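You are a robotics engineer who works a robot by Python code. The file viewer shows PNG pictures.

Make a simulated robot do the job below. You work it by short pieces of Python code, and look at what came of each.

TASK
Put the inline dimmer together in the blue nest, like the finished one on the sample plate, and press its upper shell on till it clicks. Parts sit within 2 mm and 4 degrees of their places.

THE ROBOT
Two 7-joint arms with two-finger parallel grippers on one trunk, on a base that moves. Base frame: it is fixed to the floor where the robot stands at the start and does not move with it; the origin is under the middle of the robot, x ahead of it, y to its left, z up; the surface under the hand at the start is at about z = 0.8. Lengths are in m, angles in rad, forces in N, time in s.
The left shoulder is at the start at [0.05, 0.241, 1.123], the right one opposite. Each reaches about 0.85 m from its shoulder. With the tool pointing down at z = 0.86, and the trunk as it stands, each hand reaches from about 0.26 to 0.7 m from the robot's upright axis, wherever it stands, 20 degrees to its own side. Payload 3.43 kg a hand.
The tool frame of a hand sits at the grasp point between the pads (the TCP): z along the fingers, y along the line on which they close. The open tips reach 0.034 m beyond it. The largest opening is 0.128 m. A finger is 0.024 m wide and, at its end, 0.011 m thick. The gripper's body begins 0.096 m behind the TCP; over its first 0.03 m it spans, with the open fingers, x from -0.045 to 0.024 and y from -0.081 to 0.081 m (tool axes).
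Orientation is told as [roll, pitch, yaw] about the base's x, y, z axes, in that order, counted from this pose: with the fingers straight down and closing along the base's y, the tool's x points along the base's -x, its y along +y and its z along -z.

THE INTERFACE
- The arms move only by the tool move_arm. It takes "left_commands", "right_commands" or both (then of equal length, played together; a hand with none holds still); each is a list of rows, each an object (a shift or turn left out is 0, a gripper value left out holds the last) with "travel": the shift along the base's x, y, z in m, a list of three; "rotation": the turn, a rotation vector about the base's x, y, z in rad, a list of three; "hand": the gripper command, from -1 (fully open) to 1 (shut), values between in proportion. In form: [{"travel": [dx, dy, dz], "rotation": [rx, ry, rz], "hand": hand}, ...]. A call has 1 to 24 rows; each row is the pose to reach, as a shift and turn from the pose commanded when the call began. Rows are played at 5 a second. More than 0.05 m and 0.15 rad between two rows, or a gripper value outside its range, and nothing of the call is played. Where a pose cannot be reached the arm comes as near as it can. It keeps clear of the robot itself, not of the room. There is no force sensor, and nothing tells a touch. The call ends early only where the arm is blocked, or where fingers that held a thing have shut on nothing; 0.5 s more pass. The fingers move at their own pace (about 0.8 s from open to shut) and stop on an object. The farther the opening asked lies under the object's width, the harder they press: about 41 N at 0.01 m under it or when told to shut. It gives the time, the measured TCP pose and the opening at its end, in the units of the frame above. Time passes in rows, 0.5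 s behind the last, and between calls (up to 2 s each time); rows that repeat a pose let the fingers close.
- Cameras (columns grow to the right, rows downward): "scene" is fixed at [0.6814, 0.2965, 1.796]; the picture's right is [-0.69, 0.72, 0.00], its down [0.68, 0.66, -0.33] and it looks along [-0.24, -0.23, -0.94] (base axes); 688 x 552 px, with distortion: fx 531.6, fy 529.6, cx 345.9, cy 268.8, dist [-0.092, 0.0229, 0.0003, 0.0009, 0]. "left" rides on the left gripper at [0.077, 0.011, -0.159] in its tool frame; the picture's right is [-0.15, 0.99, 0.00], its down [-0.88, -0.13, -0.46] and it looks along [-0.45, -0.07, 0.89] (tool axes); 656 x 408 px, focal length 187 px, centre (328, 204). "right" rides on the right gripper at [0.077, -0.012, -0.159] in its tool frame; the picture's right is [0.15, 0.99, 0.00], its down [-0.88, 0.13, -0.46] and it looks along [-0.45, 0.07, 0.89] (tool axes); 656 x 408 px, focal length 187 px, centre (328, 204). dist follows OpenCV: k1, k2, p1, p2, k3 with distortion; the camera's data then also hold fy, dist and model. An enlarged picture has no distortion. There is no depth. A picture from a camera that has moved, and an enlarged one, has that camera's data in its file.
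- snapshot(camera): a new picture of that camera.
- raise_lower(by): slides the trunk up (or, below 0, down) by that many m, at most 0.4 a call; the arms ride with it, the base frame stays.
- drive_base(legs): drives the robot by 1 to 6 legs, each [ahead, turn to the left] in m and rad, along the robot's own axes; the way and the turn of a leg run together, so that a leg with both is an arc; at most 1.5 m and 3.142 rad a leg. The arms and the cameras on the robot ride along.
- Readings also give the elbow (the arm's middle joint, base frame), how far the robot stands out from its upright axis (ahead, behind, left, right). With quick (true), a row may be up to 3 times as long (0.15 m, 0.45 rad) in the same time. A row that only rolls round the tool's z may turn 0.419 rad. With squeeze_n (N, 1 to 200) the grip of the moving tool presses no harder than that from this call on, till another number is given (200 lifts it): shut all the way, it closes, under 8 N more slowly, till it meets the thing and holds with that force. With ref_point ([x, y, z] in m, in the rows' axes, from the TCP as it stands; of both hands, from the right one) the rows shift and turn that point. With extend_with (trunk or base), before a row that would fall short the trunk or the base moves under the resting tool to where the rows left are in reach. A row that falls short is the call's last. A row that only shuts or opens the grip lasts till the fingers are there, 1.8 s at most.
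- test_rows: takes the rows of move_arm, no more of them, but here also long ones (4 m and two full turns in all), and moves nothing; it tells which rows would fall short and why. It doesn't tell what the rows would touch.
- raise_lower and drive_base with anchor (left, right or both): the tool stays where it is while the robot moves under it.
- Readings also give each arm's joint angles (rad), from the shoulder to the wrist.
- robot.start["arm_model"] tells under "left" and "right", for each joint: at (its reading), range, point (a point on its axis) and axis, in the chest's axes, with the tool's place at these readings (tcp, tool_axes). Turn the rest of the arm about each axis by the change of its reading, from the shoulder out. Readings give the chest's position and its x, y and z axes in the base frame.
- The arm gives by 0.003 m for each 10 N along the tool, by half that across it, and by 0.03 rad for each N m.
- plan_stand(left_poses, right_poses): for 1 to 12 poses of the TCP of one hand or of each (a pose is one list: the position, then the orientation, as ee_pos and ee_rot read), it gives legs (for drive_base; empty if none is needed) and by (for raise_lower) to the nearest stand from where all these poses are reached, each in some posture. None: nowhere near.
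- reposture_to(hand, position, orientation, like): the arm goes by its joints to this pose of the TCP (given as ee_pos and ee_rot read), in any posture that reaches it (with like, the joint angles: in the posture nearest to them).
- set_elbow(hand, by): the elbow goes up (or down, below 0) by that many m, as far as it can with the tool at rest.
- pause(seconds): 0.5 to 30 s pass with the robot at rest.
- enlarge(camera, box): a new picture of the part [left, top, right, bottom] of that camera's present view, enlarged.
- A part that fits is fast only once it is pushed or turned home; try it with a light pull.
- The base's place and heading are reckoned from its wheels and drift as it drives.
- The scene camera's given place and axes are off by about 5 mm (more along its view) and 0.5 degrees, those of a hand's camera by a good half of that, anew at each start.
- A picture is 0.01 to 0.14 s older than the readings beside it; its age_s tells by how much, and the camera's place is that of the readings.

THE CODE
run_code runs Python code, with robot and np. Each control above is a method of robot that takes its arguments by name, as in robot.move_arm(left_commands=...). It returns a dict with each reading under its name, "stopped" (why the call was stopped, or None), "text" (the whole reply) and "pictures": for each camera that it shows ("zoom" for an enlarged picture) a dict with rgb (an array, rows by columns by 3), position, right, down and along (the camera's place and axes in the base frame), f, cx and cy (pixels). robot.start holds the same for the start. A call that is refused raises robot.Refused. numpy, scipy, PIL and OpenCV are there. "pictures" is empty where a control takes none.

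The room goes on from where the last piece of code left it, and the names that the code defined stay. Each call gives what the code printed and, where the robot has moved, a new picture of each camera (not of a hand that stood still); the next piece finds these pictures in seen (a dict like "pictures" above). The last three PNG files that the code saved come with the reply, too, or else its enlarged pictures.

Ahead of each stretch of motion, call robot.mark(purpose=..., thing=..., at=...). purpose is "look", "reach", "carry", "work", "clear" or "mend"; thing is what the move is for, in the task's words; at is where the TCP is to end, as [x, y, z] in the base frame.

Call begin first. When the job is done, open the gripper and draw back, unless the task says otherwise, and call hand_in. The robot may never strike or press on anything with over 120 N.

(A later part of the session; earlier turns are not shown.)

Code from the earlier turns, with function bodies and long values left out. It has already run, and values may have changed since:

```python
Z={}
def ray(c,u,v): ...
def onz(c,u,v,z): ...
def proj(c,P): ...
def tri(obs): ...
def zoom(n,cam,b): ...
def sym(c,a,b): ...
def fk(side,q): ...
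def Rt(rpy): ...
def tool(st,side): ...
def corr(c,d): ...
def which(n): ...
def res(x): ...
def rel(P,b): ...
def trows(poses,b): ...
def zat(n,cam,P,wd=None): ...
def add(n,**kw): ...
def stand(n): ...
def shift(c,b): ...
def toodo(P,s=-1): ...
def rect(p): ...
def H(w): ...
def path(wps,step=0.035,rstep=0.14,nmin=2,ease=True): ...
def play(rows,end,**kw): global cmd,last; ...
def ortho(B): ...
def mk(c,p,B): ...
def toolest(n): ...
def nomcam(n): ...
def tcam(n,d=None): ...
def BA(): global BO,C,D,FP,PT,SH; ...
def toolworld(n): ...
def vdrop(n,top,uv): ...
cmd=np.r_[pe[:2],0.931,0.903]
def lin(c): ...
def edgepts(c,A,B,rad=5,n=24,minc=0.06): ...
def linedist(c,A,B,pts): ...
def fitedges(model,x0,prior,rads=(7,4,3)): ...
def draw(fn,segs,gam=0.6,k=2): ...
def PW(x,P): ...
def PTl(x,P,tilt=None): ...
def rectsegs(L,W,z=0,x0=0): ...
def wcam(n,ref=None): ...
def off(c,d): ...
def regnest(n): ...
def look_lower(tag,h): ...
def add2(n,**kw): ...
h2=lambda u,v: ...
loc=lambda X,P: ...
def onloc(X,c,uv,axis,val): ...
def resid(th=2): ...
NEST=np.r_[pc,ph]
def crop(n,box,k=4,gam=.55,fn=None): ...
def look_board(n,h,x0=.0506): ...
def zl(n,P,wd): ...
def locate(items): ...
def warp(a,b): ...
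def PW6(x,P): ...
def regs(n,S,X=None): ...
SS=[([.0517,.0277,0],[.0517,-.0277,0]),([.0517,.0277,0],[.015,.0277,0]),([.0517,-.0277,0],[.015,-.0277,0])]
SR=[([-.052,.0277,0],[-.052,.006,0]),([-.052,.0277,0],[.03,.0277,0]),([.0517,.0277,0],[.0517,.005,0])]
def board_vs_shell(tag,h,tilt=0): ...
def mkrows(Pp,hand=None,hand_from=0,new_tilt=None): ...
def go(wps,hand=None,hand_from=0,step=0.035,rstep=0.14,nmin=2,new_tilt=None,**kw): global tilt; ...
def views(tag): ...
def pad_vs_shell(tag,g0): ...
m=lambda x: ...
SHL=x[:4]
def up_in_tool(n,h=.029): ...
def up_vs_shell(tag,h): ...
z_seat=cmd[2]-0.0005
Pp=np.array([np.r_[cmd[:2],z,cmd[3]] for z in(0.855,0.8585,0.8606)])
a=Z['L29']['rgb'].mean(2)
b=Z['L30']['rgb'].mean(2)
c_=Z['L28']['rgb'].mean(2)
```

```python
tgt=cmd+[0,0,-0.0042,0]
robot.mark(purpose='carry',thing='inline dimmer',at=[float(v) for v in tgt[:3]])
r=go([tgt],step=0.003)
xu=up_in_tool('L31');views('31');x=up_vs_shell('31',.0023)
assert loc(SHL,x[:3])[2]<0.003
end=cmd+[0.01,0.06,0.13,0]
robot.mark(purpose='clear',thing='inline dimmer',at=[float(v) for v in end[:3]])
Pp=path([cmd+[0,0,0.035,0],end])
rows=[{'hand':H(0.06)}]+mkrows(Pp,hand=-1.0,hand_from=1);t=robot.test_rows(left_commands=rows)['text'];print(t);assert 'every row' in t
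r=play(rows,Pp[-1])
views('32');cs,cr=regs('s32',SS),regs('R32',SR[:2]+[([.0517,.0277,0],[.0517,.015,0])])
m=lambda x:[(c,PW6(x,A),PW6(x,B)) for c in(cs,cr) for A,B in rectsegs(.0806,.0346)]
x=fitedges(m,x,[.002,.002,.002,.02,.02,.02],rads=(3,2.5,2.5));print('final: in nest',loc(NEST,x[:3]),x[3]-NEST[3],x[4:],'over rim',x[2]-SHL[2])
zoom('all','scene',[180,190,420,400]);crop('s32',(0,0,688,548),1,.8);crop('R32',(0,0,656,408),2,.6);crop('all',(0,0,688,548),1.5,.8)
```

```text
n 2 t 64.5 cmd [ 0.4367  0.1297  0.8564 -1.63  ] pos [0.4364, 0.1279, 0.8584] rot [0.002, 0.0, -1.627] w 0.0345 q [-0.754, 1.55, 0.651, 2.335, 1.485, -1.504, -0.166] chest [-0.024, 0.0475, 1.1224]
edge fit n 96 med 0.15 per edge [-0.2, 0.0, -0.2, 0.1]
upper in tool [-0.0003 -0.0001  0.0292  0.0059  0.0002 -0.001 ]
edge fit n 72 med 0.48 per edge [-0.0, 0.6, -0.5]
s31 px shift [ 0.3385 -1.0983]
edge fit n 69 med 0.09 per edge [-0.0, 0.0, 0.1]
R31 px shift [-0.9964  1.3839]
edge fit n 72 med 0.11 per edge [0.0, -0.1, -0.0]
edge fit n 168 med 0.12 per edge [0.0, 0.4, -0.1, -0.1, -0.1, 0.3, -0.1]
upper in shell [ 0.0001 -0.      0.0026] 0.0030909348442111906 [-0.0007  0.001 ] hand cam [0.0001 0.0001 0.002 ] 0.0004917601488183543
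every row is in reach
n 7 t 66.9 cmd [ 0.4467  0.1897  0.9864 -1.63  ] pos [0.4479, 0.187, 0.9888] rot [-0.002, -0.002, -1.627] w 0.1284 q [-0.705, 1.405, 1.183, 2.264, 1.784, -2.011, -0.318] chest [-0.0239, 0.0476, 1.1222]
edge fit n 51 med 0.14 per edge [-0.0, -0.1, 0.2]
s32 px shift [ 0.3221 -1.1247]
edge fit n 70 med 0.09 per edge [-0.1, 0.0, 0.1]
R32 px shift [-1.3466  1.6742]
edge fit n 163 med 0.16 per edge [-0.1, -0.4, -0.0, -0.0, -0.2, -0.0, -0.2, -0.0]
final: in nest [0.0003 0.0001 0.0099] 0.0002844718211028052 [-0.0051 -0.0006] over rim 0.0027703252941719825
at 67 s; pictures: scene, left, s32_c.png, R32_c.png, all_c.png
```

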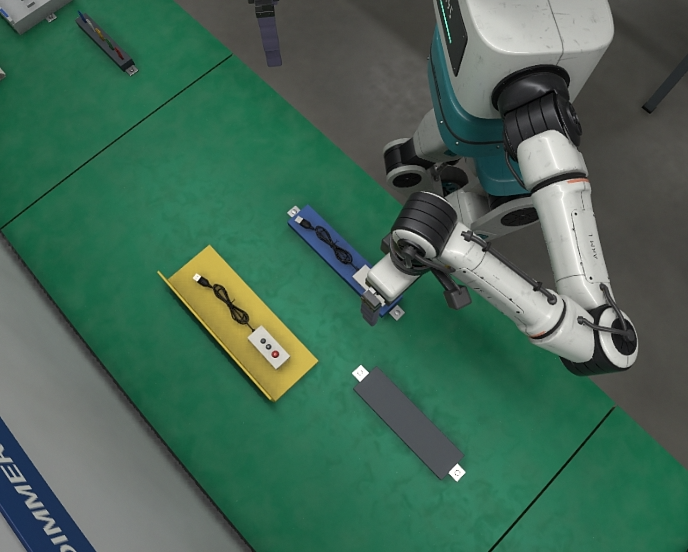

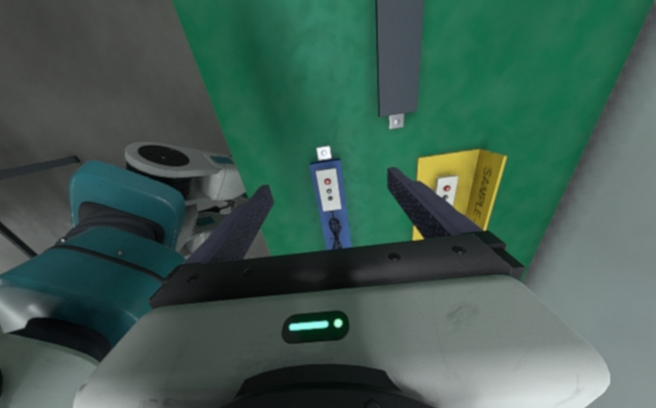

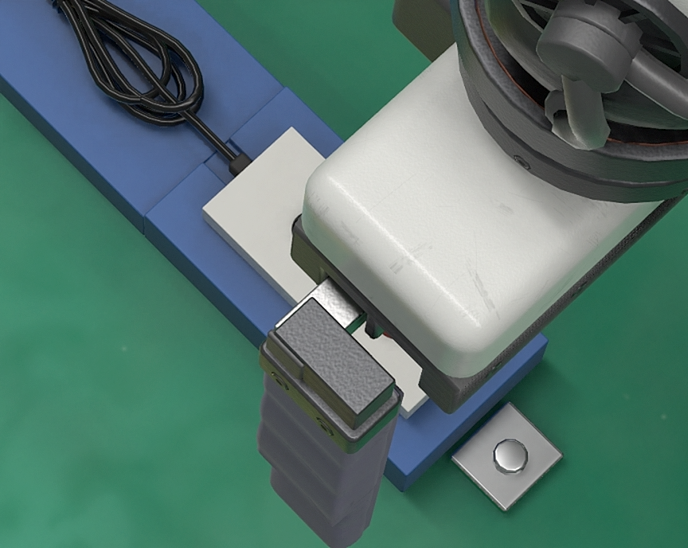

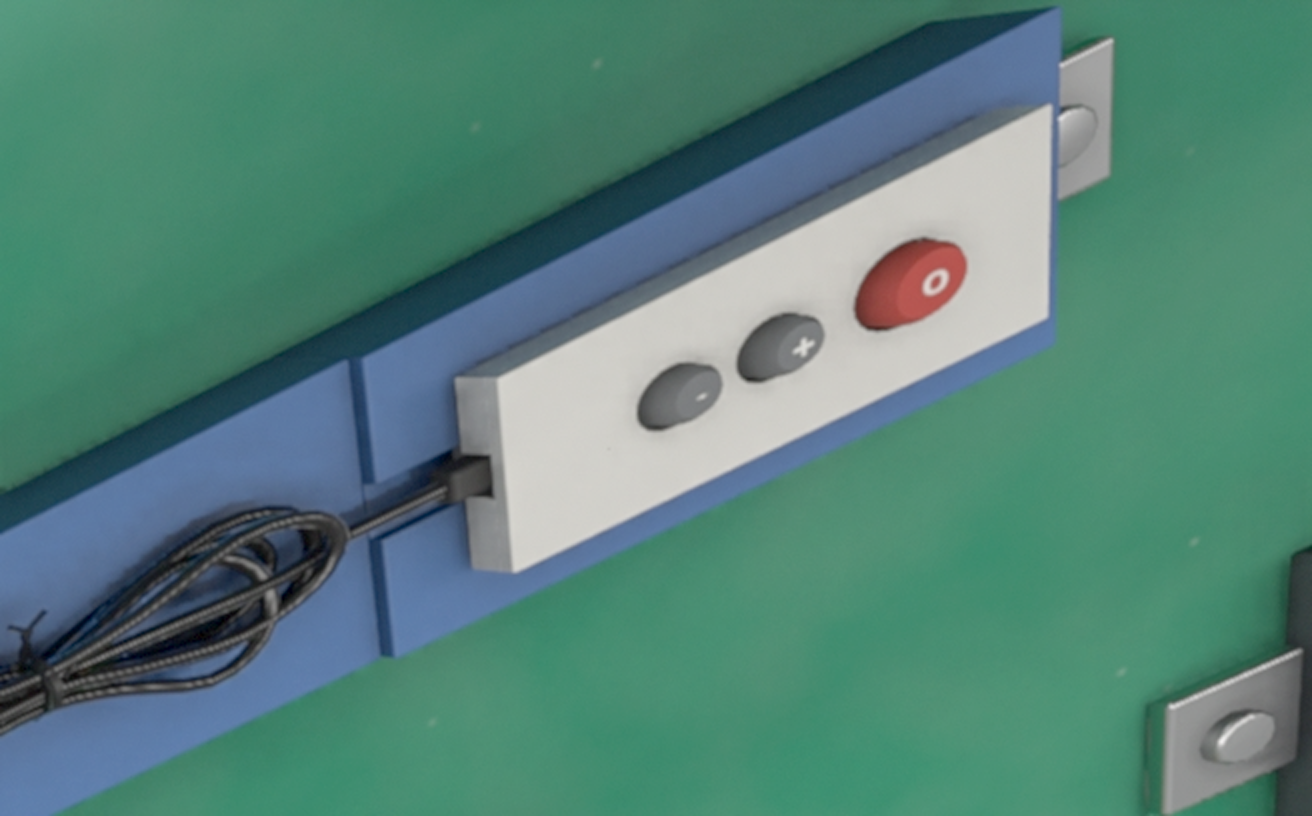

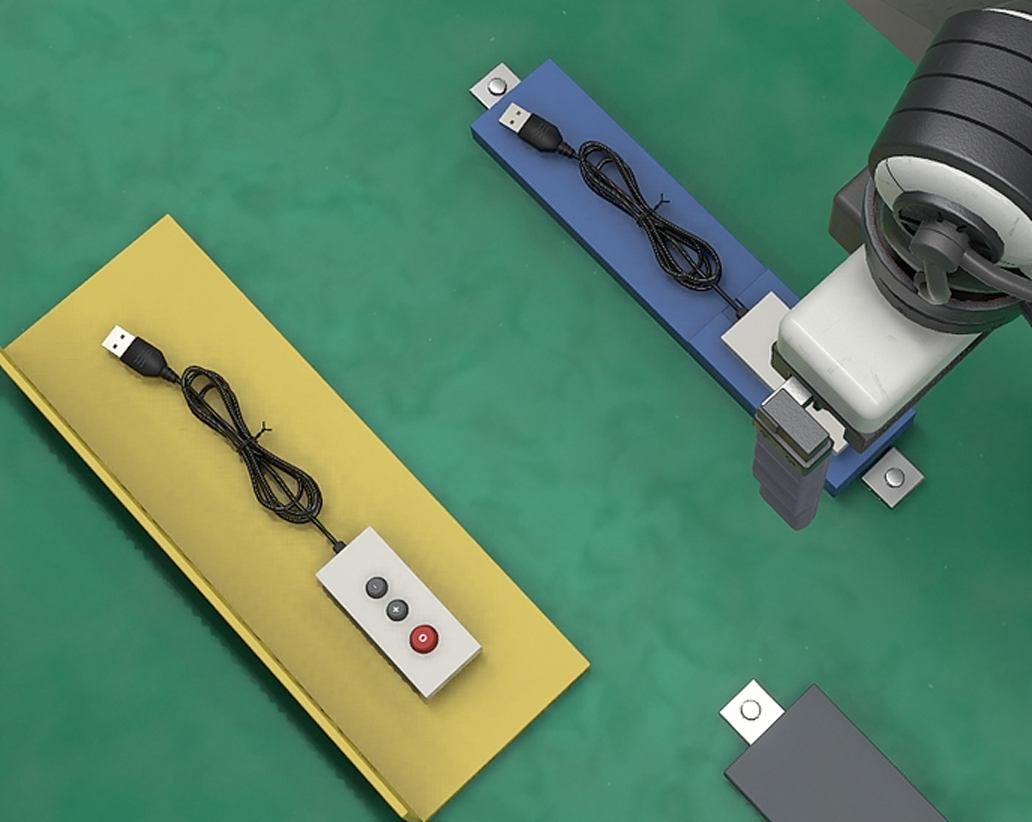

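Request:
hand_in()

```text
Handed in.
```

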